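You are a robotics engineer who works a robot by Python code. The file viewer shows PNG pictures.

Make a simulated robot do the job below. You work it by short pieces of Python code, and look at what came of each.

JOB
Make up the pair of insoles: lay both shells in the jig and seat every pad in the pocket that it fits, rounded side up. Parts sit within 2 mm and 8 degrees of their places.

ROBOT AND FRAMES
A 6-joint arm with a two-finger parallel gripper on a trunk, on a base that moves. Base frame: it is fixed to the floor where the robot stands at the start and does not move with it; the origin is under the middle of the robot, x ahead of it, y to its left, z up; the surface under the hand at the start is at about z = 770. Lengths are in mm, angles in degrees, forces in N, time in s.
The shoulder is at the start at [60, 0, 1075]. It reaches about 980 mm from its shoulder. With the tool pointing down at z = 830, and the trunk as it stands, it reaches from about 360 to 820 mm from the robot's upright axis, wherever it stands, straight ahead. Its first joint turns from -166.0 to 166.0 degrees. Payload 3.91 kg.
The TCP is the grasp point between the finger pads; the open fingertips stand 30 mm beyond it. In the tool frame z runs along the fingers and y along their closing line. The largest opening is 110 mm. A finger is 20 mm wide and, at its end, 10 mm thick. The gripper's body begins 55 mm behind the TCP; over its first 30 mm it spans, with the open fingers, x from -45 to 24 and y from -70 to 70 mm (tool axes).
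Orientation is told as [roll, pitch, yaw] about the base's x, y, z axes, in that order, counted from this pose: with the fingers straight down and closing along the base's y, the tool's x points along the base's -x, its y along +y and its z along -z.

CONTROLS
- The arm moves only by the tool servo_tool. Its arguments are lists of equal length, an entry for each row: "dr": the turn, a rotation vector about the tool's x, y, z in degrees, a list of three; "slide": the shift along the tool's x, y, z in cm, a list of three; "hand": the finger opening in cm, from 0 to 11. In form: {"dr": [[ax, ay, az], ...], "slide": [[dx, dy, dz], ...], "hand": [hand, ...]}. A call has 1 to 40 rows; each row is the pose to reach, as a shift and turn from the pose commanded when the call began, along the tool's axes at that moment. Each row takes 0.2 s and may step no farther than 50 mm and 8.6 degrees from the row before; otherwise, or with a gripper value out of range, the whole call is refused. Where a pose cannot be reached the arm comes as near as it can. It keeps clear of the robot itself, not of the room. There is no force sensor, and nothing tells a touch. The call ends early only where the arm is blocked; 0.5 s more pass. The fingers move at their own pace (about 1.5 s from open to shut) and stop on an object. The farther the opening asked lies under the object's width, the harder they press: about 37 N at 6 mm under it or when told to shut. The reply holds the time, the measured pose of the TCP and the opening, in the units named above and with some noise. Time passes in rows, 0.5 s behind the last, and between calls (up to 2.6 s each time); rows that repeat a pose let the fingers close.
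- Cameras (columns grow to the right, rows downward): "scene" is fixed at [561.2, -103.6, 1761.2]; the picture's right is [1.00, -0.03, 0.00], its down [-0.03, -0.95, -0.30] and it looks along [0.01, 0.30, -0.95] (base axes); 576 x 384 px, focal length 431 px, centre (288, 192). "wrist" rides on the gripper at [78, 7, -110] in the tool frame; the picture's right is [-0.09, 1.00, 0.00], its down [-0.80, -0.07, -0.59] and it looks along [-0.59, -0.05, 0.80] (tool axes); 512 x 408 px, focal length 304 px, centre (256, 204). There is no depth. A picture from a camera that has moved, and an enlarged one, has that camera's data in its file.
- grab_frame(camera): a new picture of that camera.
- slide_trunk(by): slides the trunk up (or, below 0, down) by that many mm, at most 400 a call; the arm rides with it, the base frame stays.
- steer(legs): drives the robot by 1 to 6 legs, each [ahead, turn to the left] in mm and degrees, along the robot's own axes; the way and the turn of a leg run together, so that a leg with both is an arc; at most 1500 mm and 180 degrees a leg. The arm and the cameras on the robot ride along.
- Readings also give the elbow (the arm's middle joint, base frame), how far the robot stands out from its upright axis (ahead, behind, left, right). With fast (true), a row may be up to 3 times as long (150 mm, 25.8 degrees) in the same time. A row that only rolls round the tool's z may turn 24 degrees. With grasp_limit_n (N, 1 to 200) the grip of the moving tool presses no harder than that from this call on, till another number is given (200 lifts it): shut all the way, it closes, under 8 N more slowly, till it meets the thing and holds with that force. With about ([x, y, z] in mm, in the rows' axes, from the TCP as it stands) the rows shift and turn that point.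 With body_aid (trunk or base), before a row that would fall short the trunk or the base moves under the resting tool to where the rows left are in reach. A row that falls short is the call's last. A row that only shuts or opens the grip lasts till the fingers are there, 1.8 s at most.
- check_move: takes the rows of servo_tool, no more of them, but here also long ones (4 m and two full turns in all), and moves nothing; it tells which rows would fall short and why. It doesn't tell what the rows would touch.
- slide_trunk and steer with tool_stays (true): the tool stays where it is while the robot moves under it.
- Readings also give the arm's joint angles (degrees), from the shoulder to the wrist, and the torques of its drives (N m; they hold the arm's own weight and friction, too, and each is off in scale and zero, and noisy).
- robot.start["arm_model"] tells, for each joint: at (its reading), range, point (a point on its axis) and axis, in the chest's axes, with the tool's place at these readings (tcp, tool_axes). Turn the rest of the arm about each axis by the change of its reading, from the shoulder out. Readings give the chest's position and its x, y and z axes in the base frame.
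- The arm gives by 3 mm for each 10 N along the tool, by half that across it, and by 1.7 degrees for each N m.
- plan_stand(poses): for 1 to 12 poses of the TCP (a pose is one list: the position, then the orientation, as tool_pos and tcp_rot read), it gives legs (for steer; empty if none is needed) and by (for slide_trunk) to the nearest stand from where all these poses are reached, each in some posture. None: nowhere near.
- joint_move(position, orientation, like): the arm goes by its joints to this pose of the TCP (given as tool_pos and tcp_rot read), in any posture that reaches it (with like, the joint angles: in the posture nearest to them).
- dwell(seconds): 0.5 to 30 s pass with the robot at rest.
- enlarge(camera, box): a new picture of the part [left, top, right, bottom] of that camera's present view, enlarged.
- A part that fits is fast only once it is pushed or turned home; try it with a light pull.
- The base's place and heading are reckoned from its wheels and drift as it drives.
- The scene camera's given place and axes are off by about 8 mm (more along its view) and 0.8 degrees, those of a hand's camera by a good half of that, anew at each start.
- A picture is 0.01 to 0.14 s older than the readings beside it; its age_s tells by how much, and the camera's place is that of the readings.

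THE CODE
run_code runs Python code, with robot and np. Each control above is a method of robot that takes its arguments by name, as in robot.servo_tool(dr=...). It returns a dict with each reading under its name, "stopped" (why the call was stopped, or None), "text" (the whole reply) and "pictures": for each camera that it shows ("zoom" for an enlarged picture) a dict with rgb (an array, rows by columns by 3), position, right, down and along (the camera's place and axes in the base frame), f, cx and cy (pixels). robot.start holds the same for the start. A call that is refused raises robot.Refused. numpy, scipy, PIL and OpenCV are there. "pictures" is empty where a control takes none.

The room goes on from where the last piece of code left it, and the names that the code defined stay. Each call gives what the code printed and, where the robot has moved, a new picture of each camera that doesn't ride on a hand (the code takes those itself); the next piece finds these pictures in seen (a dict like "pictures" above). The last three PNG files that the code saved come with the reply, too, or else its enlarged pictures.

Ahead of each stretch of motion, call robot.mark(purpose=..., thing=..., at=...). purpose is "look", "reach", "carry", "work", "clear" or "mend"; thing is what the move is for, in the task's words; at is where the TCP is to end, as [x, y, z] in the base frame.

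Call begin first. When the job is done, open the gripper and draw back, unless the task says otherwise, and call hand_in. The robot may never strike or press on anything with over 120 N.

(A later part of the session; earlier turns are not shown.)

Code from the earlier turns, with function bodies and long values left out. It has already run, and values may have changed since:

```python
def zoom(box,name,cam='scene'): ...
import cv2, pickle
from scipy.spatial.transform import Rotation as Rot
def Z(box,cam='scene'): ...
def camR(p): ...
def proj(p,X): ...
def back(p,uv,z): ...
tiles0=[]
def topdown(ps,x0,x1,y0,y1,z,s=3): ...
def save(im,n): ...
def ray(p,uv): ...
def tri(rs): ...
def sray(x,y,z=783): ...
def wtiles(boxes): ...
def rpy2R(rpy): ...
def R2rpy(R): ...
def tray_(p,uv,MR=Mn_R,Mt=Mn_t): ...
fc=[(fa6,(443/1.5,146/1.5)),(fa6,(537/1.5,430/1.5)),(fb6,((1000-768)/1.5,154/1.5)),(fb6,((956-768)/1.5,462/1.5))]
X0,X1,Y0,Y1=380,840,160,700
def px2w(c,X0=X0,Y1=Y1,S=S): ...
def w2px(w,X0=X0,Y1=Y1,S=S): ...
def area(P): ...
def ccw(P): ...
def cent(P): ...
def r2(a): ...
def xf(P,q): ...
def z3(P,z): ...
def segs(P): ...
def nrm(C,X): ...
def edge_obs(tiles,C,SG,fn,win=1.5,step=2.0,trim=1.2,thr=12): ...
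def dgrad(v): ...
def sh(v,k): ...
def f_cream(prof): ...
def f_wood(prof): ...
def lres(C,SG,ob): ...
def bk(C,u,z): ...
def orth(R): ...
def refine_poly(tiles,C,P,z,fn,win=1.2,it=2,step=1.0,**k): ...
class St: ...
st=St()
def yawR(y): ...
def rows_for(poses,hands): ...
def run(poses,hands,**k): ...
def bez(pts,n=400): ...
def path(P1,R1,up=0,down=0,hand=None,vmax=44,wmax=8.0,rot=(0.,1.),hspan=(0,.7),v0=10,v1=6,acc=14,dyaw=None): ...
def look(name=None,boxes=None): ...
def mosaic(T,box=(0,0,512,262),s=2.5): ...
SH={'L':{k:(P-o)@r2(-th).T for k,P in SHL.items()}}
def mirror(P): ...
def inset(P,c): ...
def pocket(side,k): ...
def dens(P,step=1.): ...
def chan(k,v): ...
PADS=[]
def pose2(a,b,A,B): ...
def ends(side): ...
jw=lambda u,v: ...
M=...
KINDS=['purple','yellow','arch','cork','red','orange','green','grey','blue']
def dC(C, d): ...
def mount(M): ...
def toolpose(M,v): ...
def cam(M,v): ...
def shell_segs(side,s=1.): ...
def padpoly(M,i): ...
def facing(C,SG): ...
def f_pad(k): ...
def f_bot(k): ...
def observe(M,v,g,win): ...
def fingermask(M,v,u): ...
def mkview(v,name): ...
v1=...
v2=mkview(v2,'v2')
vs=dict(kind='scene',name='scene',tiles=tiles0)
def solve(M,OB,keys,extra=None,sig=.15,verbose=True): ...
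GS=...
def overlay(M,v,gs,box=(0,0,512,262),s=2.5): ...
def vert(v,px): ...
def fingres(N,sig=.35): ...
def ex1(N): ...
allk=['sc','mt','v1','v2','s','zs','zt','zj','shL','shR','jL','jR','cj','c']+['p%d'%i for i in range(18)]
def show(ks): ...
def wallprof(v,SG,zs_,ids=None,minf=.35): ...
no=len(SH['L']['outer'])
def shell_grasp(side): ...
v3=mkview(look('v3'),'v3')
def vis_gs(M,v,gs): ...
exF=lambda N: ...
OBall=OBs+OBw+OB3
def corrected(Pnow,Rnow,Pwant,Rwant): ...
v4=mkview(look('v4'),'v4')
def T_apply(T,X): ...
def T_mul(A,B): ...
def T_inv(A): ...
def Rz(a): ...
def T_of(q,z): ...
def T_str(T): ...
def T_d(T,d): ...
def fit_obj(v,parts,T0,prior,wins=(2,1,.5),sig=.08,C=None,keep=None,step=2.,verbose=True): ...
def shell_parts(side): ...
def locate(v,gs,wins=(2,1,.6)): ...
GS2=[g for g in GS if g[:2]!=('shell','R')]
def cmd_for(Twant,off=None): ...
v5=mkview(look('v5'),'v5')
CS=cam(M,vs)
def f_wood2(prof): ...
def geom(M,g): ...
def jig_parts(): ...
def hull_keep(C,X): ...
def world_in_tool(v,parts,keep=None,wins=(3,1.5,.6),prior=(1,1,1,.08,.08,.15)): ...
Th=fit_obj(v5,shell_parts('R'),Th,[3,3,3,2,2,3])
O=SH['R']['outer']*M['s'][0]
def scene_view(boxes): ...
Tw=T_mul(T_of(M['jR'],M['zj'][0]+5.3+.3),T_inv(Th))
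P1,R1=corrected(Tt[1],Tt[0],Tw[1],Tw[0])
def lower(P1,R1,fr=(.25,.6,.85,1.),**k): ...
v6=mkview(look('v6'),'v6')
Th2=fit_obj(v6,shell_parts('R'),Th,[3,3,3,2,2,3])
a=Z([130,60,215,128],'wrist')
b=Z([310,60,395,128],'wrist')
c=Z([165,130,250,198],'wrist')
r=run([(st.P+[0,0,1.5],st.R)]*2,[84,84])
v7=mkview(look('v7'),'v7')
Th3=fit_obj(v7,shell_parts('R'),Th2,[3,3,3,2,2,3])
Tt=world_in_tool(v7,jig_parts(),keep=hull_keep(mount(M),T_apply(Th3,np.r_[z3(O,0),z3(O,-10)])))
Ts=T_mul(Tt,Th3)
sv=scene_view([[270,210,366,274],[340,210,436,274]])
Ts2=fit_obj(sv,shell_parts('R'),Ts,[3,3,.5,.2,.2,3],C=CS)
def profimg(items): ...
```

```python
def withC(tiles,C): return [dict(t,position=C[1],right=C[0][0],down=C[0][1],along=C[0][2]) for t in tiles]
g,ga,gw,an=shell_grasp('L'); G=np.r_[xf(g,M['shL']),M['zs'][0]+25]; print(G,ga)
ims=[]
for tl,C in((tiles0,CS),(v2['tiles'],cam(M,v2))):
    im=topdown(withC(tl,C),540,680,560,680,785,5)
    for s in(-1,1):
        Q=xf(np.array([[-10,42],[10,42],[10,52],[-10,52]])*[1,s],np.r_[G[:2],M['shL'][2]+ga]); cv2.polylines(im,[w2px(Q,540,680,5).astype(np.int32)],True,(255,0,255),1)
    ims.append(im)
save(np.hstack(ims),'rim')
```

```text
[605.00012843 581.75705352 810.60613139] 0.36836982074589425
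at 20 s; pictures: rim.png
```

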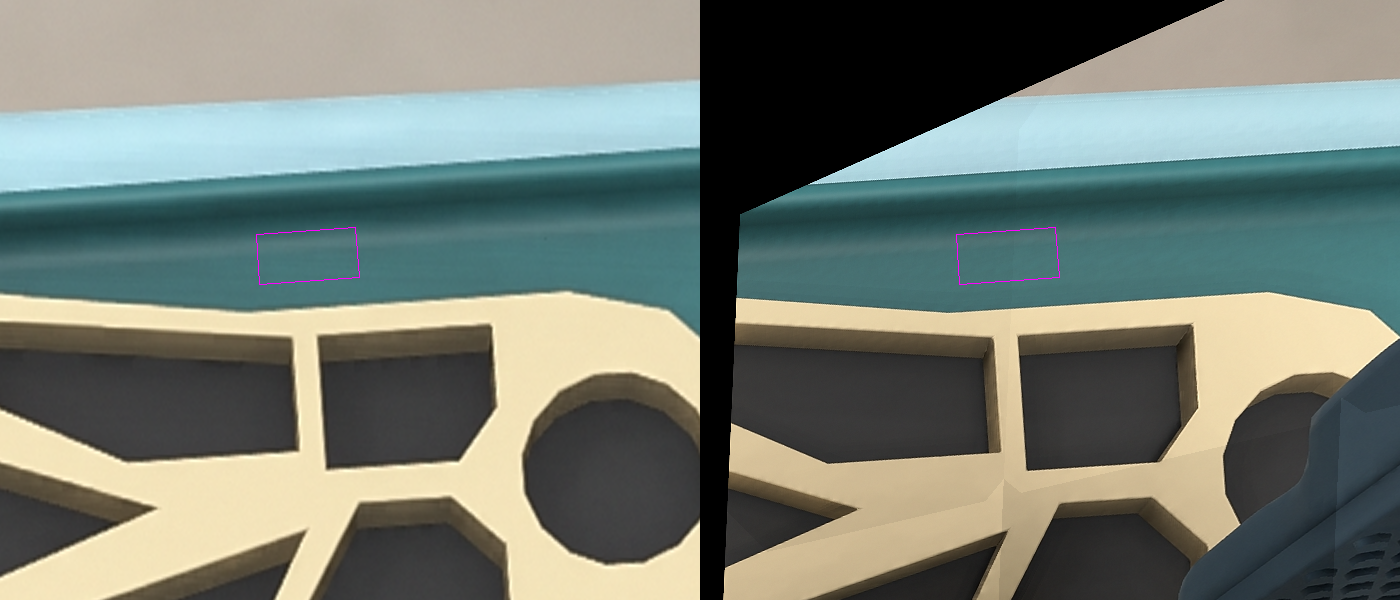

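```python
st.off=(Rot.from_rotvec([0.05,.12,0.05],degrees=True).as_matrix(),np.array([.1,-1.2,-.4]))
Tw=(yawR(M['shL'][2]+ga),G); P1,R1=cmd_for(Tw)
robot.mark(purpose='reach',thing='left shell',at=G.tolist())
po,hs=path(P1,R1,up=65,down=75,v0=10,v1=4,acc=12,rot=(.1,.8)); print(len(po))
r=run(po,hs); print(r['joint angles'],r['joint torques'])
v8=mkview(look('v8'),'v8')
Tt=locate(v8,GS2); print('tip in shell',T_apply(T_mul(T_inv(T_of(M['shL'],M['zs'][0])),Tt),np.array([0,0,30.])))
```

```text
17
t 23.6 cmd [604.9 583.  811. ] [-0.1 -0.1  4. ] err [-1.   0.3  4.4] [-0.42 -0.31 -0.01] grip 83.9 stopped None
[-38.3, 54.1, 0.0, 85.9, -1.0, 40.0, 34.2] [-0.58, -18.33, 0.14, -3.39, 0.4, -0.45, -0.03]
cam-read err [-1.3  0.6  6.4] [-0.56 -0.31 -0.15]
('v8', 'shell') 6 med -0.09 mad 0.23; 
  tool [603.98 583.62 816.6 ] [-0.57 -0.4   3.93] vis-read [ 0.22  0.17  0.2   0.   -0.    0.  ] vis-cmd [-0.92  0.66  5.6 ] [-0.49 -0.31 -0.08]
tip in shell [59.30810984  1.06882492  0.99975875]
at 24 s; pictures: scene, v8.png
```

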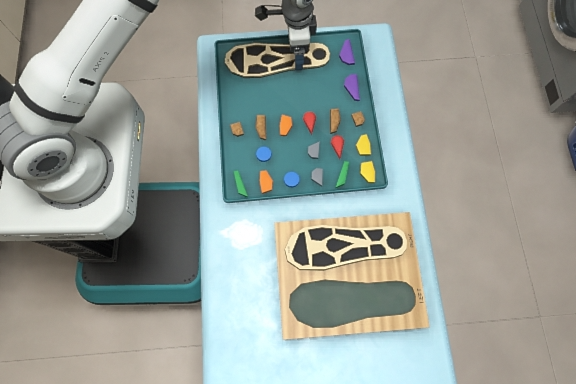

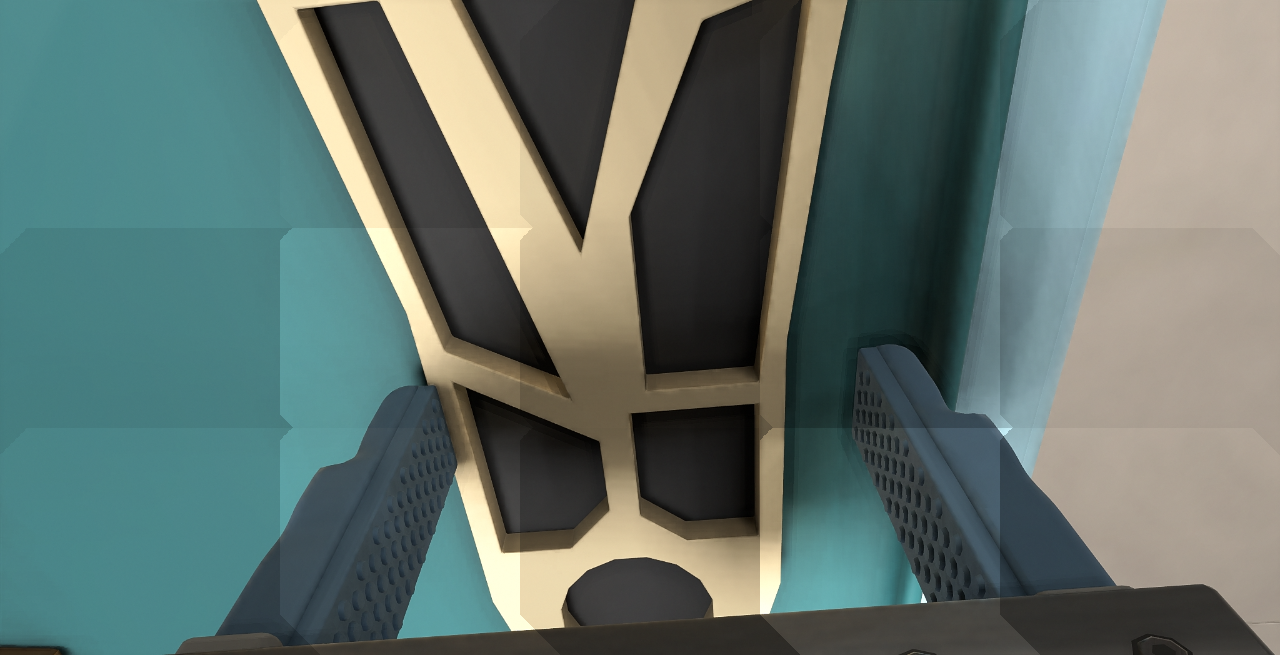

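```python
print([list(l[4]['pictures'].keys()) for l in st.log])
sv=scene_view([[215,25,311,89],[270,25,366,89]]); save(np.hstack([t['rgb'] for t in sv['tiles']]),'s8')
T0=T_of(M['shL']+[0,-5,0],M['zs'][0])
Ts2=fit_obj(sv,shell_parts('L'),T0,[5,5,.2,.1,.1,4],C=CS,wins=(3,2,1,.5)); print('scene now',T_str(Ts2),M['shL'])
Tt=(v8['Rm'],v8['Pm'])
Th=fit_obj(v8,shell_parts('L'),T_mul(T_inv(Tt),Ts2),[3,3,3,2,2,3],wins=(3,2,1,.5)); print('wrist now',T_str(T_mul(Tt,Th)),'tip in shell',T_apply(T_inv(Th),np.array([0,0,30.])))
for l in st.log:
    if 'scene' in l[4]['pictures']:
        T=fit_obj(dict(kind='scene',tiles=[l[4]['pictures']['scene']]),shell_parts('L'),T_of(M['shL'],M['zs'][0]),[5,5,.01,.01,.01,4],C=CS,wins=(4,3),verbose=False,sig=.3); print(l[4]['time'],T_str(T))
print(np.array([p for p,_ in po]).round(1))
```

```text
[[], [], [], [], [], [], []]
  fit n 750 mad 0.024 d [ 1.01 -2.21 -0.07  0.07 -0.03  0.04 -0.  ] sd [0.02 0.09 0.13 0.03 0.05 0.03]
scene now pos [546.23 571.31 785.53] rpy [ 0.07 -0.03  3.73] [545.08843311 578.45488121   3.69122685]
  fit n 306 mad 0.022 d [-0.51  0.59 -0.76 -0.1   0.01  0.07 -0.06] sd [0.07 0.03 0.11 0.15 0.07 0.02]
wrist now pos [545.69 571.87 784.77] rpy [-0.03 -0.02  3.8 ] tip in shell [58.91235008  7.41190751  1.61743724]
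[[750.1  65.7 836.4]
 [746.3  79.  857.5]
 [736.9 112.7 869.6]
 [725.6 153.  875.5]
 [714.2 193.5 878.7]
 [702.8 234.2 880.5]
 [691.4 274.8 881.5]
 [680.  315.5 881.8]
 [668.5 356.2 881.4]
 [657.1 396.8 880.4]
 [645.7 437.4 878.6]
 [634.4 478.  875.6]
 [623.  518.3 870.3]
 [612.3 556.5 860. ]
 [606.  579.2 840.3]
 [604.9 582.9 820.4]
 [604.9 583.  811. ]]
at 24 s; pictures: s8.png
```

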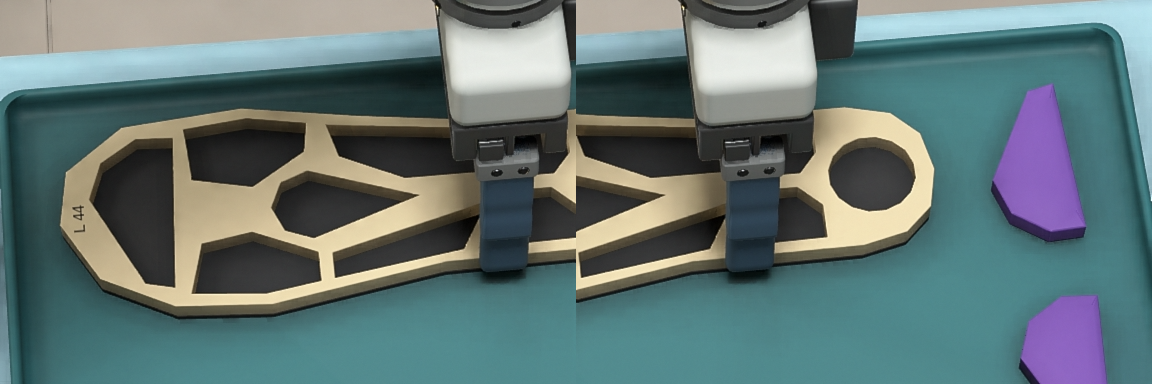

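```python
sv=scene_view([[x,y,x+96,y+64] for y in (20,76,132,170) for x in (205,285)]+[[320,20,416,84],[320,76,416,140],[320,140,416,204]])
N=dict(M)
for win in (8,4,1.5,1):
    OB=[(sv,g,observe(N,sv,g,win)) for g in GS if g[0]=='ptop']
    solve(N,OB,['p%d'%i for i in range(18)],sig=max(.1,win*.3),verbose=False)
for i in range(18): print(i,PADS[i]['k'],(N['p%d'%i]-M['p%d'%i]).round(2))
a=topdown(withC(tiles0,CS),370,850,150,690,780,1.6);b=topdown(withC(sv['tiles'],CS),370,850,150,690,780,1.6)
save((a*.5+b*.5).astype(np.uint8),'blend')
ims=[]
for v in (v1,v2,v3,v7):
    row=[]
    for s in(-1,1):
        c=nrm(mount(M),np.array([0,s*v['grip']/2,30.]))[0]*303.85+[256,204]; box=(c[0]-16,c[1]-24,c[0]+16,c[1]+24); im=mosaic(v['tiles'],box,6)
        X=np.array([[10,s*v['grip']/2,30.],[-10,s*v['grip']/2,30.],[-10,s*v['grip']/2,20.]]);q=((nrm(mount(M),X)[0]*303.85+[256,204]-box[:2])*6-.5)
        im=np.clip(im*1.5,0,255).astype(np.uint8);cv2.polylines(im,[(q*16).astype(np.int32)],False,(255,0,255),1,cv2.LINE_AA,4);row.append(im[:286,:190])
    ims.append(np.hstack(row))
save(np.hstack(ims),'tips')
```

```text
0 purple [-0.01 -0.05  0.  ]
1 purple [-0.02 -0.06  0.07]
2 cork [-0.   -0.02  0.03]
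3 arch [ 0.16 -0.07 -0.27]
4 orange [-0.01 -0.07  0.05]
5 red [-0.88 -2.87  0.  ]
6 arch [-0.12 -0.    0.34]
7 cork [-0.02  0.02  0.01]
8 blue [-0.02 -0.01  0.18]
9 grey [-0.02 -0.    0.13]
10 red [-2.05 -6.89  0.06]
11 yellow [-0.02  0.02 -0.01]
12 green [ 0.01 -0.01 -0.  ]
13 orange [ 0.01 -0.03  0.02]
14 blue [ 0.   -0.    0.01]
15 grey [-0.01 -0.    0.02]
16 green [-0.   -0.05  0.04]
17 yellow [-0.01  0.    0.04]
at 24 s; pictures: blend.png, tips.png
```

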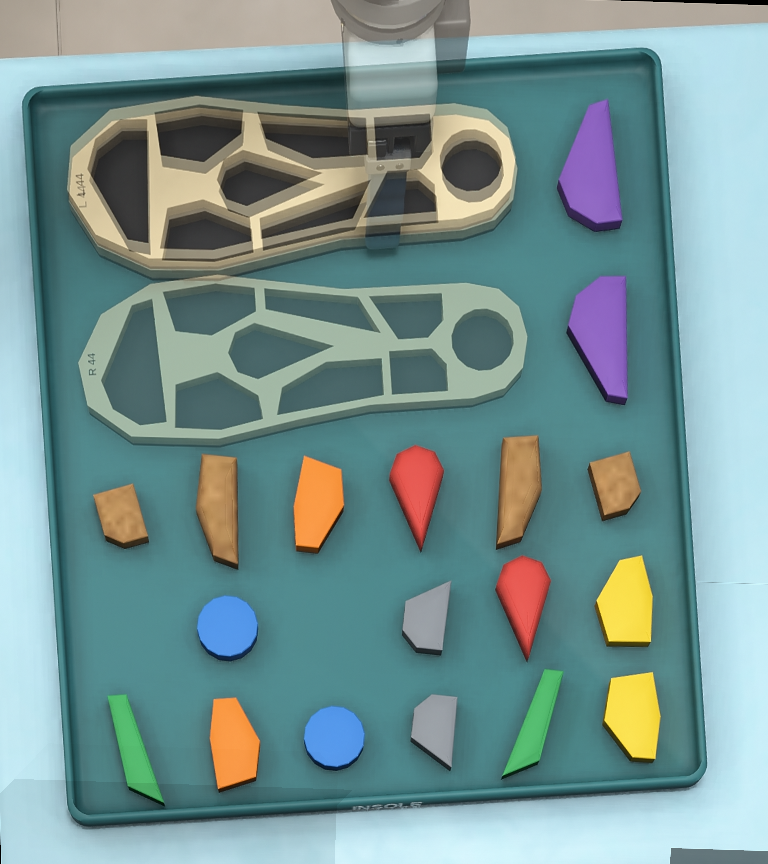

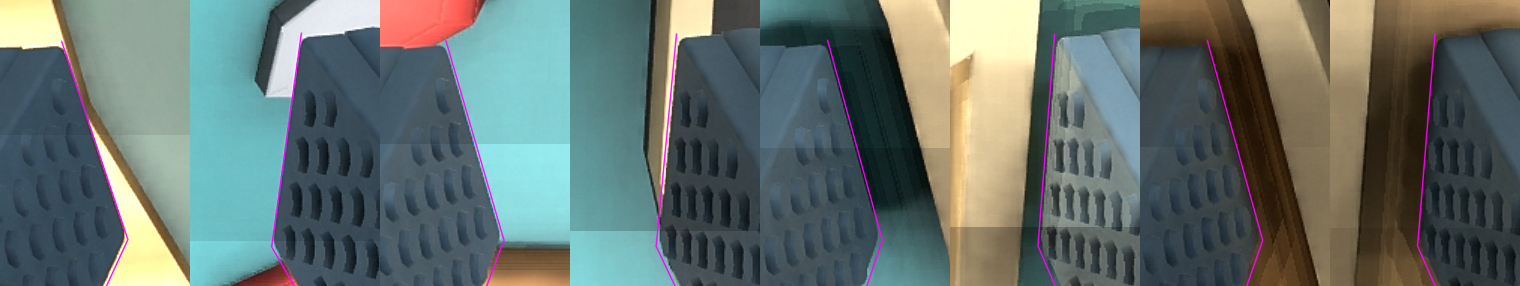

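```python
def fingres(N,sig=.25):
    mR,mt=mount(N);r=[]
    for (p,uv),X in zip(fc,[(9.85,-55.8,30),(-9.85,-55.8,30),(9.85,55.8,30),(-9.85,55.8,30)]):
        u,d=nrm((mR,mt),np.array(X,float)); r+=list((u-[(uv[0]-p['cx'])/p['f'],(uv[1]-p['cy'])/p['f']])*d/sig)
    return np.array(r)
VPRI=np.r_[.55,.55,.55,.05,.05,.05]
OBall=[b for b in OBall if b[1][0]!='pbot' and not(b[1][0]=='ptop' and PADS[b[1][1]]['k']=='red')]+[b for b in v4['OB'] if b[1][0]=='shell']
for v in (v5,v6,v7):
    g=('jig','L'); OBall.append((v,g,observe(M,v,g,.6)))
ujo=nrm(cam(M,vs),z3(M['jo'].reshape(4,2),M['zj'][0]))[0]
exF=lambda N:np.r_[fingres(N),[(N['h'+k][0]-8.6)/1 for k in KINDS],(N['zs']-N['zt']-10.2)/.03]
ALLK=allk+['v3','v4','v5','v6','v7']+['h'+k for k in KINDS]
sd=solve(M,OBall,ALLK,extra=exF,sig=.1)
show(allk[:14]+['v3','v4','v5','v6','v7']+['h'+k for k in KINDS]);print(fingres(M).round(1),M['s'])
CS=cam(M,vs); M['jo']=bk(CS,ujo,M['zj'][0])[:,:2].ravel(); jo=M['jo'].reshape(4,2);print(np.linalg.norm(jo-np.roll(jo,1,0),axis=1))
Ts2=fit_obj(sv,shell_parts('L'),T_of(M['shL']+[1,-7,0],M['zs'][0]),[5,5,.01,.01,.01,4],C=CS,wins=(2,1,.5)); print('scene now',T_str(Ts2))
Th=fit_obj(v8,shell_parts('L'),T_mul(T_inv((v8['Rm'],v8['Pm'])),Ts2),[3,3,3,2,2,3],wins=(3,2,1,.5)); print('tip in shell',T_apply(T_inv(Th),np.array([[0,0,30.],[0,-43,30]])))
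```

```text
('scene', 'shell') 1012 med -0.0 mad 0.03; ('scene', 'jig') 270 med -0.0 mad 0.04; ('scene', 'ptop') 743 med -0.03 mad 0.12; ('v2', 'shell') 401 med -0.06 mad 0.1; ('v1', 'shell') 80 med -0.02 mad 0.04; ('v1', 'jig') 150 med 0.0 mad 0.05; ('v2', 'ptop') 177 med 0.02 mad 0.06; ('v1', 'ptop') 380 med 0.02 mad 0.07; ('v3', 'shell') 221 med -0.05 mad 0.08; ('v3', 'ptop') 38 med 0.06 mad 0.09; ('v4', 'shell') 85 med -0.03 mad 0.05; ('v5', 'jig') 26 med -0.03 mad 0.06; ('v6', 'jig') 23 med 0.02 mad 0.04; ('v7', 'jig') 21 med 0.0 mad 0.02; 
{'sc': ([-4.58, -15.0, 7.74, 0.03, -0.09, 0.0], [0.83, 0.73, 1.01, 0.03, 0.03, 0.07]), 'mt': ([-1.47, -2.02, -0.04, -0.1, 0.27, 0.19], [0.22, 0.19, 0.32, 0.04, 0.04, 0.07]), 'v1': ([0.43, 0.27, 0.17, -0.06, 0.0, 0.12], [0.34, 0.33, 0.28, 0.03, 0.04, 0.03]), 'v2': ([-0.21, -0.26, -0.19, 0.01, -0.0, -0.02], [0.31, 0.32, 0.25, 0.03, 0.04, 0.03]), 's': ([1.0], [0.0]), 'zs': ([787.37], [0.48]), 'zt': ([777.17], [0.49]), 'zj': ([790.3], [0.52]), 'shL': ([543.86, 578.59, 3.77], [0.42, 0.43, 0.07]), 'shR': ([551.3, 466.54, 3.82], [0.36, 0.34, 0.07]), 'jL': ([695.61, -63.15, 2.72], [0.65, 0.47, 0.07]), 'jR': ([689.67, 60.07, 2.79], [0.54, 0.36, 0.07]), 'cj': ([1.14], [0.02]), 'c': ([0.51], [0.01]), 'v3': ([0.04, 0.5, -0.27, 0.04, 0.0, -0.07], [0.3, 0.31, 0.28, 0.04, 0.04, 0.03]), 'v4': ([0.13, -0.37, 0.39, 0.01, 0.0, -0.02], [0.33, 0.33, 0.35, 0.05, 0.05, 0.04]), 'v5': ([-0.32, -0.5, -0.1, 0.0, 0.01, 0.01], [0.49, 0.33, 0.36, 0.05, 0.05, 0.05]), 'v6': ([-0.0, 0.16, 0.21, -0.01, -0.01, -0.01], [0.49, 0.34, 0.38, 0.05, 0.05, 0.05]), 'v7': ([-0.02, 0.31, -0.24, 0.0, -0.0, -0.0], [0.5, 0.34, 0.38, 0.05, 0.05, 0.05]), 'hpurple': ([8.9], [0.17]), 'hyellow': ([8.88], [0.19]), 'harch': ([8.93], [0.17]), 'hcork': ([8.74], [0.22]), 'hred': ([8.6],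 [1.0]), 'horange': ([8.94], [0.1]), 'hgreen': ([8.81], [0.15]), 'hgrey': ([8.84], [0.12]), 'hblue': ([8.64], [0.28])}
[-0.3 -0.8  0.3  0.4 -0.1 -0.2 -0.1  0.7] [1.00400345]
[319.76323978 259.85214437 319.86093004 259.81294115]
  fit n 765 mad 0.032 d [ 0.16 -0.21  0.    0.01 -0.    0.06  0.  ] sd [0.02 0.01 0.01 0.01 0.01 0.01]
scene now pos [545.03 571.4  787.37] rpy [ 0.01 -0.    3.83]
  fit n 306 mad 0.022 d [-0.39  0.43 -0.66 -0.05 -0.02  0.03 -0.06] sd [0.07 0.03 0.11 0.15 0.07 0.02]
tip in shell [[ 60.00318771   7.34391069  -0.31878023]
 [ 60.05239572 -35.65426998   0.07369588]]
at 24 s; pictures: none, as the robot has not moved
```

```python
M['shL']=np.r_[Ts2[1][:2],Rot.from_matrix(Ts2[0]).as_euler('xyz',degrees=True)[2]]
g,ga,gw,an=shell_grasp('L'); G=np.r_[xf(g,M['shL']),M['zs'][0]+25]; print(G)
st.off=(Rot.from_rotvec([0.05,.12,0.05],degrees=True).as_matrix(),np.array([0,-1.0,-.4]))
P1,R1=cmd_for((yawR(M['shL'][2]+ga),G))
robot.mark(purpose='mend',thing='left shell',at=G.tolist())
P0=st.P.copy()
pts=[np.r_[P0[:2],819],np.r_[P0[:2],825],np.r_[(P0[:2]+P1[:2])/2,826],np.r_[P1[:2],824],np.r_[P1[:2],820],np.r_[P1[:2],815],P1]
r=run([(p,R1) for p in pts],[84]*7); print(r['joint angles'],r['joint torques'])
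v9=mkview(look('v9'),'v9')
Tt=locate(v9,GS2); print('tip in shell',T_apply(T_mul(T_inv(T_of(M['shL'],M['zs'][0])),Tt),np.array([0,0,30.])))
```

```text
[604.93301027 574.84881609 812.36722042]
t 25.2 cmd [604.9 575.8 812.8] [-0.1 -0.1  4.2] err [-1.3 -0.4  2.7] [-0.33 -0.11 -0.15] grip 83.7 stopped None
[-37.6, 53.4, 0.0, 87.2, -0.8, 39.4, 33.5] [-0.36, -21.43, -0.11, -4.89, 0.12, -0.4, -0.11]
cam-read err [-1.6 -1.1  3.6] [-0.49 -0.17 -0.17]
('v9', 'shell') 3 med 0.14 mad 0.2; 
  tool [603.49 575.1  815.91] [-0.48 -0.22  3.99] vis-read [ 0.02  0.05 -0.04  0.   -0.    0.  ] vis-cmd [-1.44 -0.75  3.15] [-0.41 -0.14 -0.16]
tip in shell [58.69862113 -0.46255178 -1.45300542]
at 25 s; pictures: scene, v9.png
```

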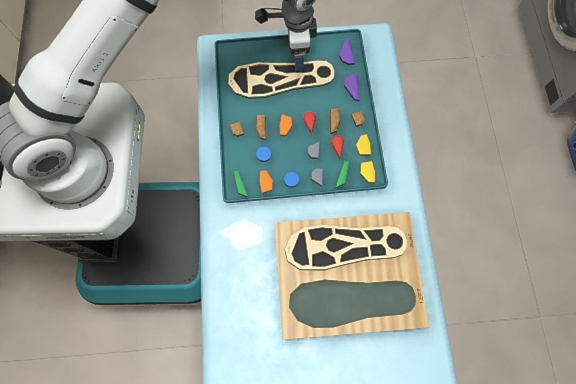

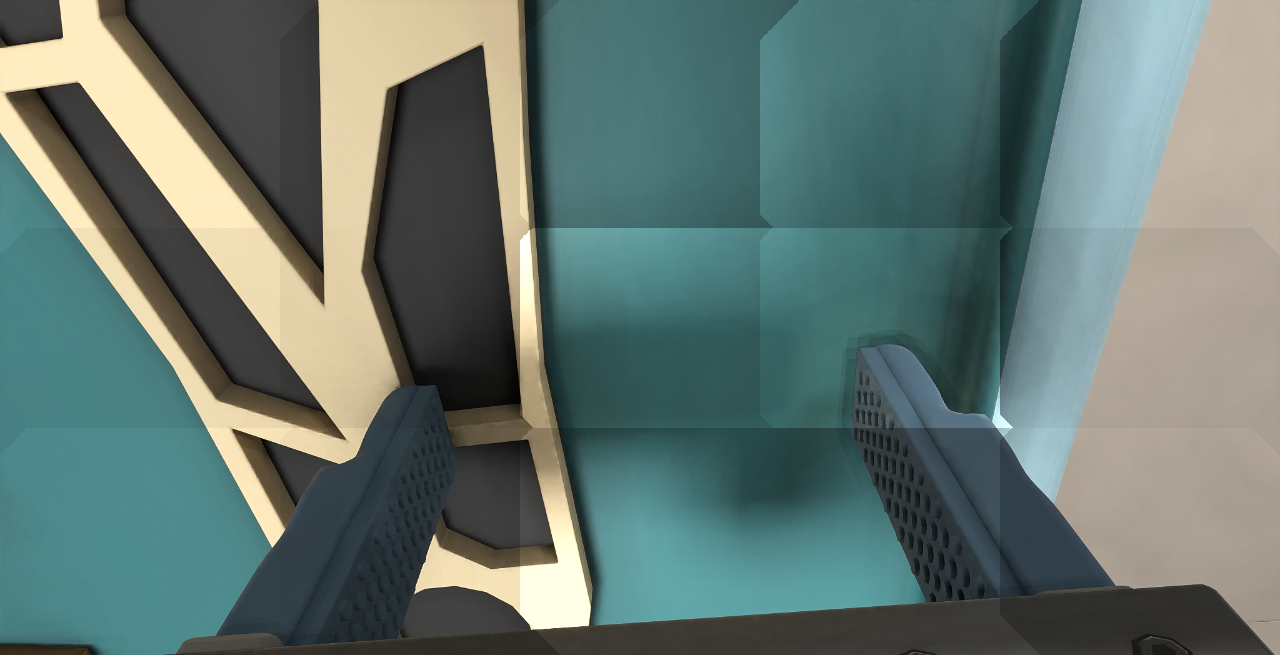

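```python
print(st.last['text'])
def find_shell(side,guess,boxes):
    sv=scene_view(boxes); im=topdown(withC(sv['tiles'],CS),X0,X1,Y0,Y1,M['zs'][0],2)
    m=((im[...,0]>165)&(im[...,1]>150)&(im[...,0].astype(int)-im[...,2]>20)&(im[...,2]>110)).astype(np.float32)
    best=None
    for a in np.arange(guess[2]-10,guess[2]+10,.5):
        t=np.zeros((300,640),np.uint8); cv2.fillPoly(t,[np.round(xf(P*M['s'][0],[0,0,a])*[2,-2]+[320,150]).astype(np.int32) for P in SH[side].values()],1)
        c=cv2.matchTemplate(m,t.astype(np.float32),cv2.TM_CCOEFF); _,mx,_,loc=cv2.minMaxLoc(c)
        if best is None or mx>best[0]: best=(mx,np.r_[px2w(np.array(loc)+[320,150],S=2),a])
    T=fit_obj(sv,shell_parts(side),T_of(best[1],M['zs'][0]),[5,5,.01,.01,.01,4],C=CS,wins=(2,1,.5)); save(np.hstack([t['rgb'] for t in sv['tiles'][:2]]),'sS')
    return np.r_[T[1][:2],Rot.from_matrix(T[0]).as_euler('xyz',degrees=True)[2]]
q=find_shell('L',M['shL'],[[220,45,316,109],[270,45,366,109]]);print(q,q-M['shL'])
```

```text
time: 25.2
tool_pos: [603.6, 575.4, 815.5]
tcp_rot: [-0.4, -0.2, 4.0]
grip_width: 83.7
joint angles: [-37.6, 53.4, 0.0, 87.2, -0.8, 39.4, 33.5]
joint torques: [-0.36, -21.43, -0.11, -4.89, 0.12, -0.4, -0.11]
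elbow: [390.5, 418.1, 1286.3]
joints allow a turn about the tool's z of: [140.0, -200.0]
trunk travel left (down, up): [-500.0, 110.0]
robot x, y, heading: [57.9, 213.0, -0.8]
stands out: [601.0, 260.0, 429.0, 263.0]
chest position: [56.1, 212.8, 1074.7]
chest axes: [[0.9999, -0.0143, 0.0005], [0.0143, 0.9999, 0.0002], [-0.0005, -0.0002, 1.0]]
  fit n 906 mad 0.027 d [-0.03  0.13 -0.    0.   -0.   -0.17 -0.  ] sd [0.01 0.01 0.01 0.01 0.01 0.01]
[554.20747998 512.37243685   5.66638662] [  9.17779294 -59.02562075   1.83280526]
at 25 s; pictures: sS.png
```

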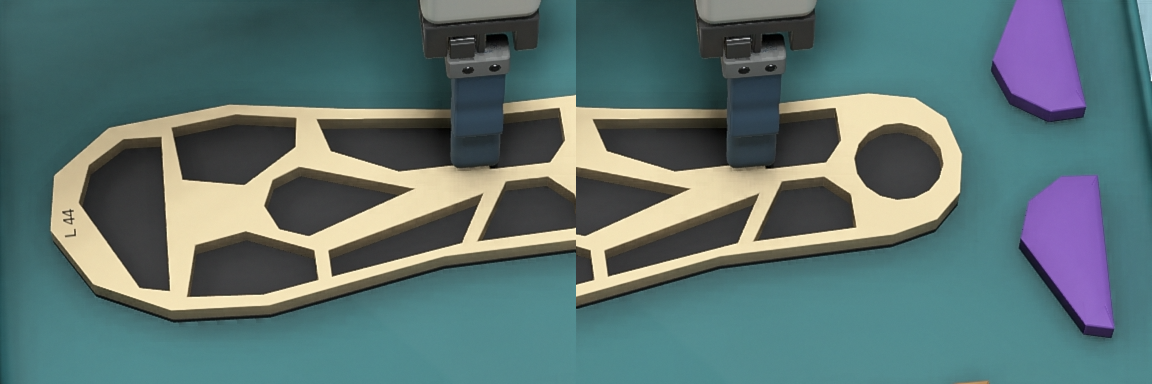

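```python
M['shL']=q.copy()
G=np.r_[xf(g,M['shL']),M['zs'][0]+25]
P1,R1=cmd_for((yawR(M['shL'][2]+ga),G+[0,0,35]))
robot.mark(purpose='mend',thing='left shell',at=(G+[0,0,35]).tolist())
po,hs=path(P1,R1,up=40,v0=8,v1=5,acc=6,rot=(.3,1)); print(len(po))
r=run(po,hs); print(r['joint torques'])
q=find_shell('L',M['shL'],[[220,55,316,119],[270,55,366,119]]);print(q,q-M['shL'])
v10=mkview(look('v10'),'v10')
```

```text
6
t 26.8 cmd [614.  518.7 847.8] [-0.1 -0.1  6. ] err [-1.8 -1.1 -0.7] [ 0.07 -0.08 -0.08] grip 83.7 stopped None
[-0.84, -24.94, 0.31, -6.09, -0.01, 0.11, 0.01]
  fit n 793 mad 0.029 d [-0.03  0.19  0.    0.   -0.   -0.   -0.  ] sd [0.02 0.01 0.01 0.01 0.01 0.01]
[554.20567473 512.43968275   5.66465505] [-0.00180525  0.0672459  -0.00173156]
cam-read err [-3.3 -1.9 -1.4] [-0.15 -0.17 -0.19]
at 27 s; pictures: scene, sS.png, v10.png
```

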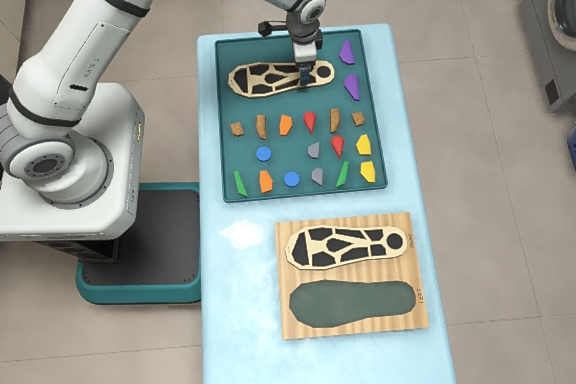

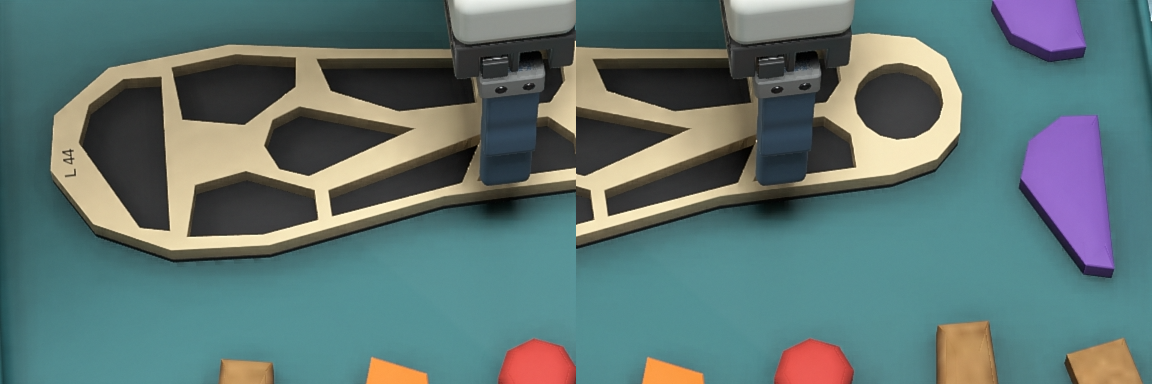

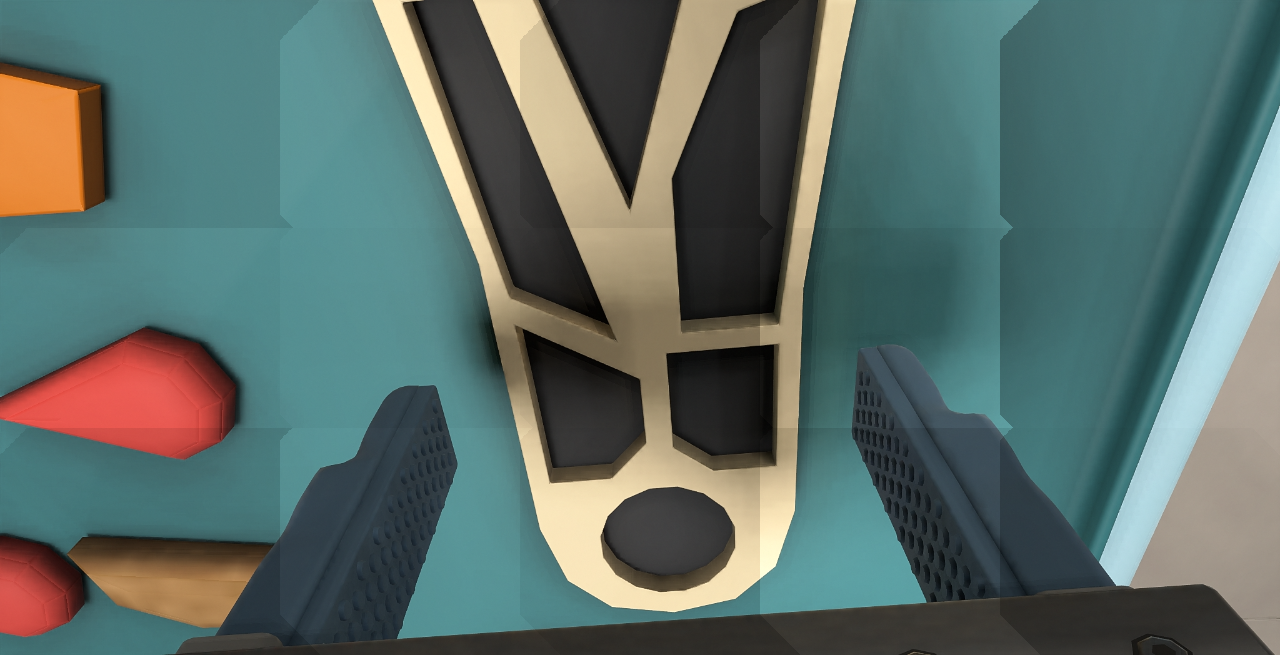

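```python
M['shL']=q.copy(); GS2=[g_ for g_ in GS if g_[:2]!=('shell','R') and g_[0]!='pbot' and not(g_[0]=='ptop' and PADS[g_[1]]['k']=='red')]
Tt=locate(v10,GS2,wins=(3,1.5,.6)); print(st.last['chest position'])
G=np.r_[xf(g,M['shL']),M['zs'][0]+25]
P1,R1=corrected(Tt[1],Tt[0],G,yawR(M['shL'][2]+ga)); R1=orth(R1+yawR(R2rpy(R1)[2]))
robot.mark(purpose='reach',thing='left shell',at=G.tolist())
z0=st.P[2]; po=[(np.r_[P1[:2],z0+(P1[2]-z0)*f],R1) for f in (.2,.55,.85,1,1,1)]
r=run(po,[84]*5+[60],grasp_limit_n=30); print(r['joint torques'],r['chest position'])
v11=mkview(look('v11'),'v11')
Tt=locate(v11,[g_ for g_ in GS2 if g_[0]!='shell'])
Th=fit_obj(v11,shell_parts('L'),T_mul(T_inv(Tt),T_of(M['shL'],M['zs'][0])),[3,3,3,2,2,3],wins=(3,1.5,.5))
print(T_str(T_mul(Tt,Th)),M['shL'],M['zs']); print('tip in shell',T_apply(T_inv(Th),np.array([0,0,30.])))
```

```text
('v10', 'shell') 224 med -0.06 mad 0.1; ('v10', 'ptop') 22 med 0.1 mad 0.14; 
  tool [612.47 517.03 847.62] [-0.09 -0.27  5.75] vis-read [ 1.04 -0.18  0.88  0.03 -0.03 -0.1 ] vis-cmd [-1.5  -1.71 -0.15] [-0.01 -0.16 -0.24]
[57.9, 212.9, 1075.5]
t 28.9 cmd [615.5 519.5 812.5] [0.  0.1 6.3] err [-0.7 -1.8 -2.2] [-0.22  0.1   0.03] grip 71.3 stopped None
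[-0.13, -25.22, 0.42, -6.25, -0.03, -0.04, -0.03] [57.8, 212.9, 1075.5]
cam-read err [-1.1 -0.3 -1.8] [-0.14  0.07  0.  ]

  tool [614.61 518.45 810.5 ] [-0.16  0.18  6.29] vis-read [0. 0. 0. 0. 0. 0.] vis-cmd [-0.86 -1.06 -2.02] [-0.18  0.08  0.02]
  fit n 279 mad 0.019 d [-0.94  0.21 -0.83 -0.02  0.05  0.28 -0.06] sd [0.08 0.03 0.1  0.15 0.07 0.03]
pos [553.25 512.55 786.54] rpy [-0.02  0.05  5.94] [554.20567473 512.43968275   5.66465505] [787.36722042]
tip in shell [61.5472831  -0.57534326 -5.99469933]
at 29 s; pictures: scene, v11.png
```

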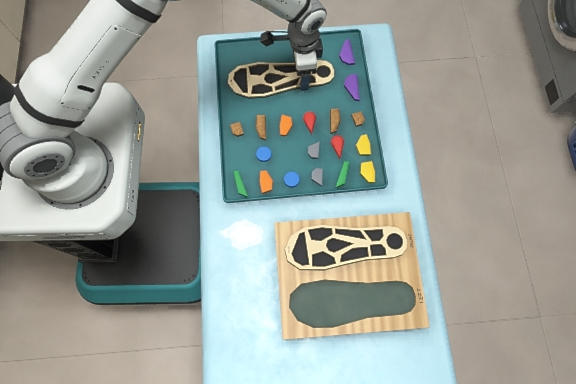

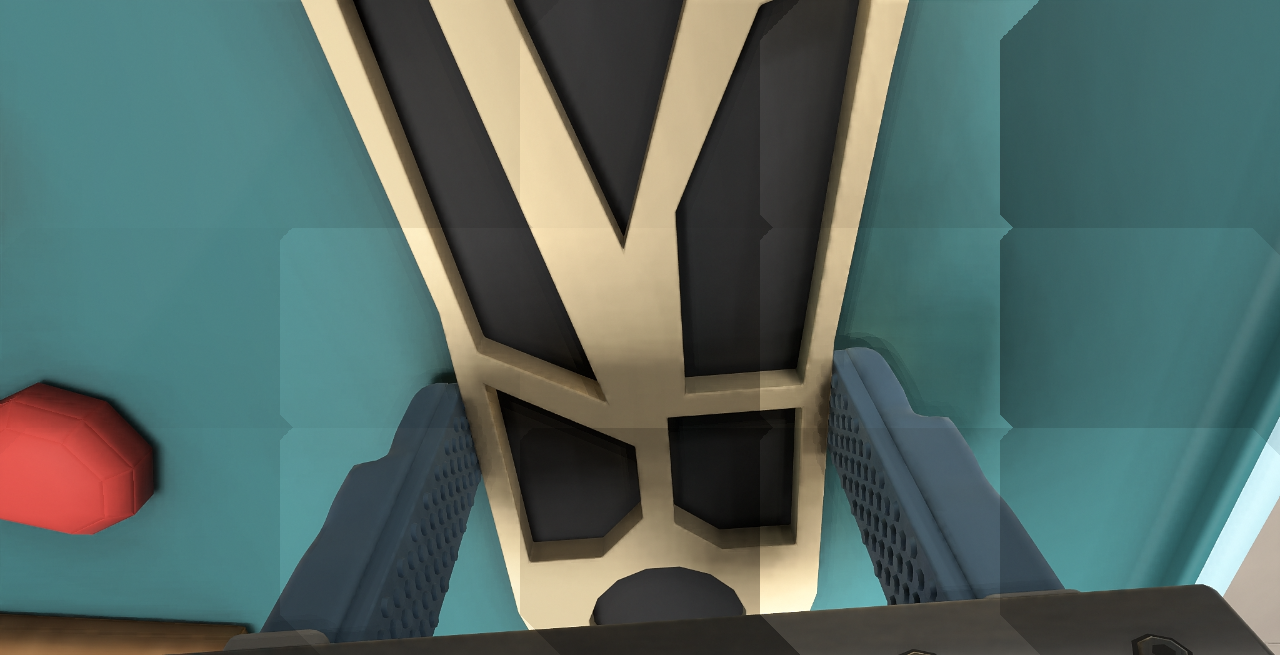

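```python
st.off=(Rot.from_rotvec([0,.1,0.1],degrees=True).as_matrix(),np.array([-.3,-1.3,-.7]))
Tw=T_mul(T_of(M['jL'],M['zj'][0]+10.3+7),T_inv(Th)); P1,R1=cmd_for(Tw)
robot.mark(purpose='carry',thing='left shell',at=(Tw[1]-[0,0,11]).tolist())
po,hs=path(P1,R1,up=65,down=60,v0=8,v1=4,acc=10,rot=(.1,.8)); print(len(po))
r=run(po,hs); print(r['joint angles'],r['joint torques'],r['chest position'])
v12=mkview(look('v12'),'v12')
def shell_over_jig(v,side,Th,boxes):
    Th=fit_obj(v,shell_parts(side),Th,[3,3,3,2,2,3]); O=SH[side]['outer']*M['s'][0]
    k1=hull_keep(mount(M),T_apply(Th,np.r_[z3(O,0),z3(O,-10)]))
    Tt=world_in_tool(v,[(geom(M,('jout',)),f_wood2,10,None),(T_apply(T_of(M['inR'],M['zin'][0]),shell_parts('R')[0][0]),f_cream,12,None)],keep=k1)
    Ts=T_mul(Tt,Th); print('shell',T_str(Ts),M['j'+side],M['zj'])
    sv=scene_view(boxes); Ts2=fit_obj(sv,shell_parts(side),Ts,[3,3,.3,.2,.2,3],C=CS); print('scene',T_str(Ts2)); save(np.hstack([t['rgb'] for t in sv['tiles']]),'s5')
    return Th,Tt,Ts,Ts2
M['zin']=M['zj']+6.1
sv=scene_view([[270,210,366,274],[340,210,436,274]])
T=fit_obj(sv,shell_parts('R'),T_of(M['jR'],M['zin'][0]),[3,3,.01,.01,.01,3],C=CS); M['inR']=np.r_[T[1][:2],Rot.from_matrix(T[0]).as_euler('xyz',degrees=True)[2]]; print(M['inR']-M['jR'])
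Th,Tt,Ts,Ts2=shell_over_jig(v12,'L',Th,[[275,270,371,334],[345,270,441,334]])
```

```text
19
t 33.3 cmd [757.5 -59.4 832.3] [-0.1  0.   3. ] err [-0.1 -0.4 -1.1] [0.13 0.27 0.13] grip 71.3 stopped None
[22.2, 63.2, 0.0, 62.5, -0.3, 54.6, -26.0] [-0.67, -30.16, 0.11, -7.6, 0.03, 0.0, 0.02] [58.0, 212.9, 1075.5]
cam-read err [ 0.4  1.  -1.3] [0.06 0.35 0.18]
  fit n 400 mad 0.062 d [ 0.    0.74  0.    0.   -0.   -0.12 -0.01] sd [0.02 0.02 0.01 0.01 0.01 0.01]
[-0.03466008  0.73509493 -0.11865725]
  fit n 207 mad 0.022 d [ 0.09  0.01 -0.11  0.02 -0.01  0.01 -0.06] sd [0.11 0.04 0.12 0.21 0.09 0.03]
  fit n 214 mad 0.032 d [ 0.59  0.61 -1.67  0.08 -0.02  0.09 -0.04] sd [0.14 0.09 0.07 0.05 0.06 0.04]
  tool [757.03 -59.7  832.76] [-0.11  0.37  3.03] vis-read [-0.59 -0.6   1.67 -0.08  0.02 -0.09] vis-cmd [-0.45 -0.27  0.46] [0.02 0.33 0.06]
shell pos [695.45 -62.07 808.9 ] rpy [0.05 0.22 2.7 ] [695.60920086 -63.15493138   2.72373287] [790.2990435]
  fit n 531 mad 0.055 d [ 0.03 -0.1   0.34  0.09  0.03  0.03 -0.01] sd [0.02 0.02 0.2  0.17 0.17 0.02]
scene pos [695.48 -62.17 809.24] rpy [0.14 0.26 2.73]
at 33 s; pictures: scene, v12.png, s5.png
```

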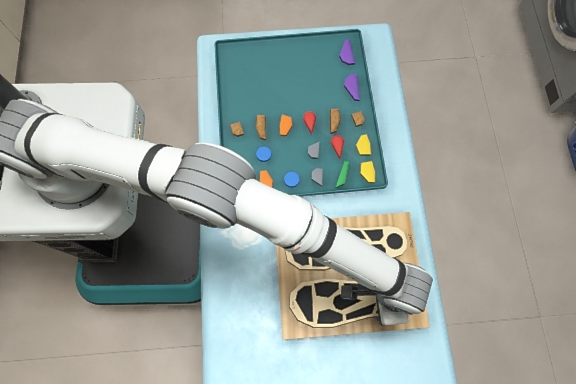

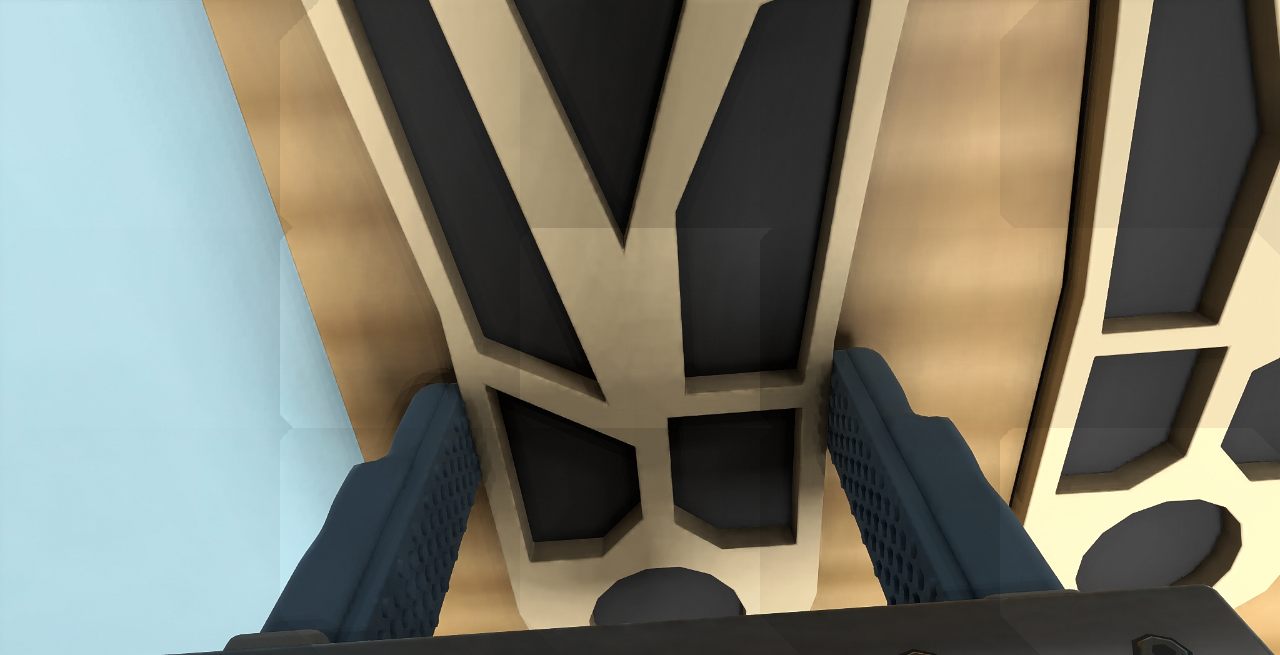

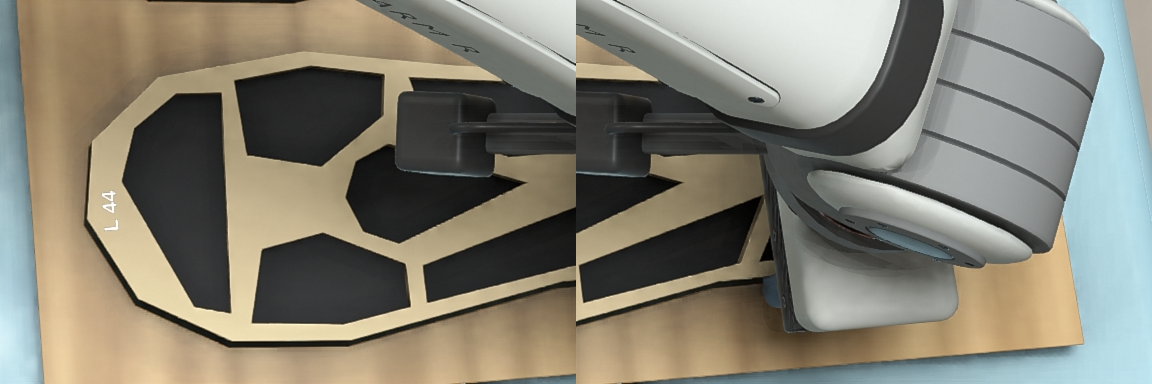

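```python
Tw=T_mul(T_of(M['jL'],M['zin'][0]+1.0),T_inv(Th))
P1,R1=corrected(Tt[1],Tt[0],Tw[1],Tw[0])
R1=Rz(R2rpy(R1)[2]-R2rpy(st.R)[2])@st.R
robot.mark(purpose='carry',thing='left shell',at=Tw[1].tolist())
r=lower(P1,R1,fr=(.15,.45,.8,1.)); print(r['joint angles'],r['joint torques'],r['chest position'])
v13=mkview(look('v13'),'v13')
Th,Tt,Ts,Ts2=shell_over_jig(v13,'L',Th,[[275,270,371,334],[345,270,441,334]])
```

```text
t 34.3 cmd [757.5 -60.5 821. ] [-0.1  0.   3. ] err [-0.4 -1.7  1. ] [0.13 0.27 0.11] grip 71.3 stopped None
[22.3, 64.1, 0.0, 62.2, -0.3, 53.9, -26.1] [-0.83, -29.59, 0.43, -7.62, 0.03, 0.16, -0.01] [58.1, 212.9, 1075.5]
cam-read err [-0.4 -0.9  1.2] [-0.04  0.33  0.15]
  fit n 222 mad 0.022 d [ 0.02  0.01 -0.02 -0.06 -0.01 -0.   -0.06] sd [0.11 0.03 0.12 0.18 0.08 0.03]
  fit n 183 mad 0.027 d [ 0.28 -1.07 -0.46  0.04 -0.02  0.1  -0.04] sd [0.14 0.09 0.07 0.06 0.06 0.04]
  tool [756.87 -60.73 822.57] [-0.12  0.35  3.02] vis-read [-0.27  1.07  0.46 -0.04  0.02 -0.1 ] vis-cmd [-0.67 -0.26  1.53] [0.01 0.32 0.03]
shell pos [695.31 -63.08 798.67] rpy [-0.02  0.2   2.69] [695.60920086 -63.15493138   2.72373287] [790.2990435]
  fit n 525 mad 0.052 d [ 0.02 -0.11  0.27  0.05  0.04  0.02 -0.02] sd [0.02 0.02 0.21 0.17 0.17 0.02]
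scene pos [695.33 -63.19 798.94] rpy [0.03 0.24 2.71]
at 34 s; pictures: scene, v13.png, s5.png
```

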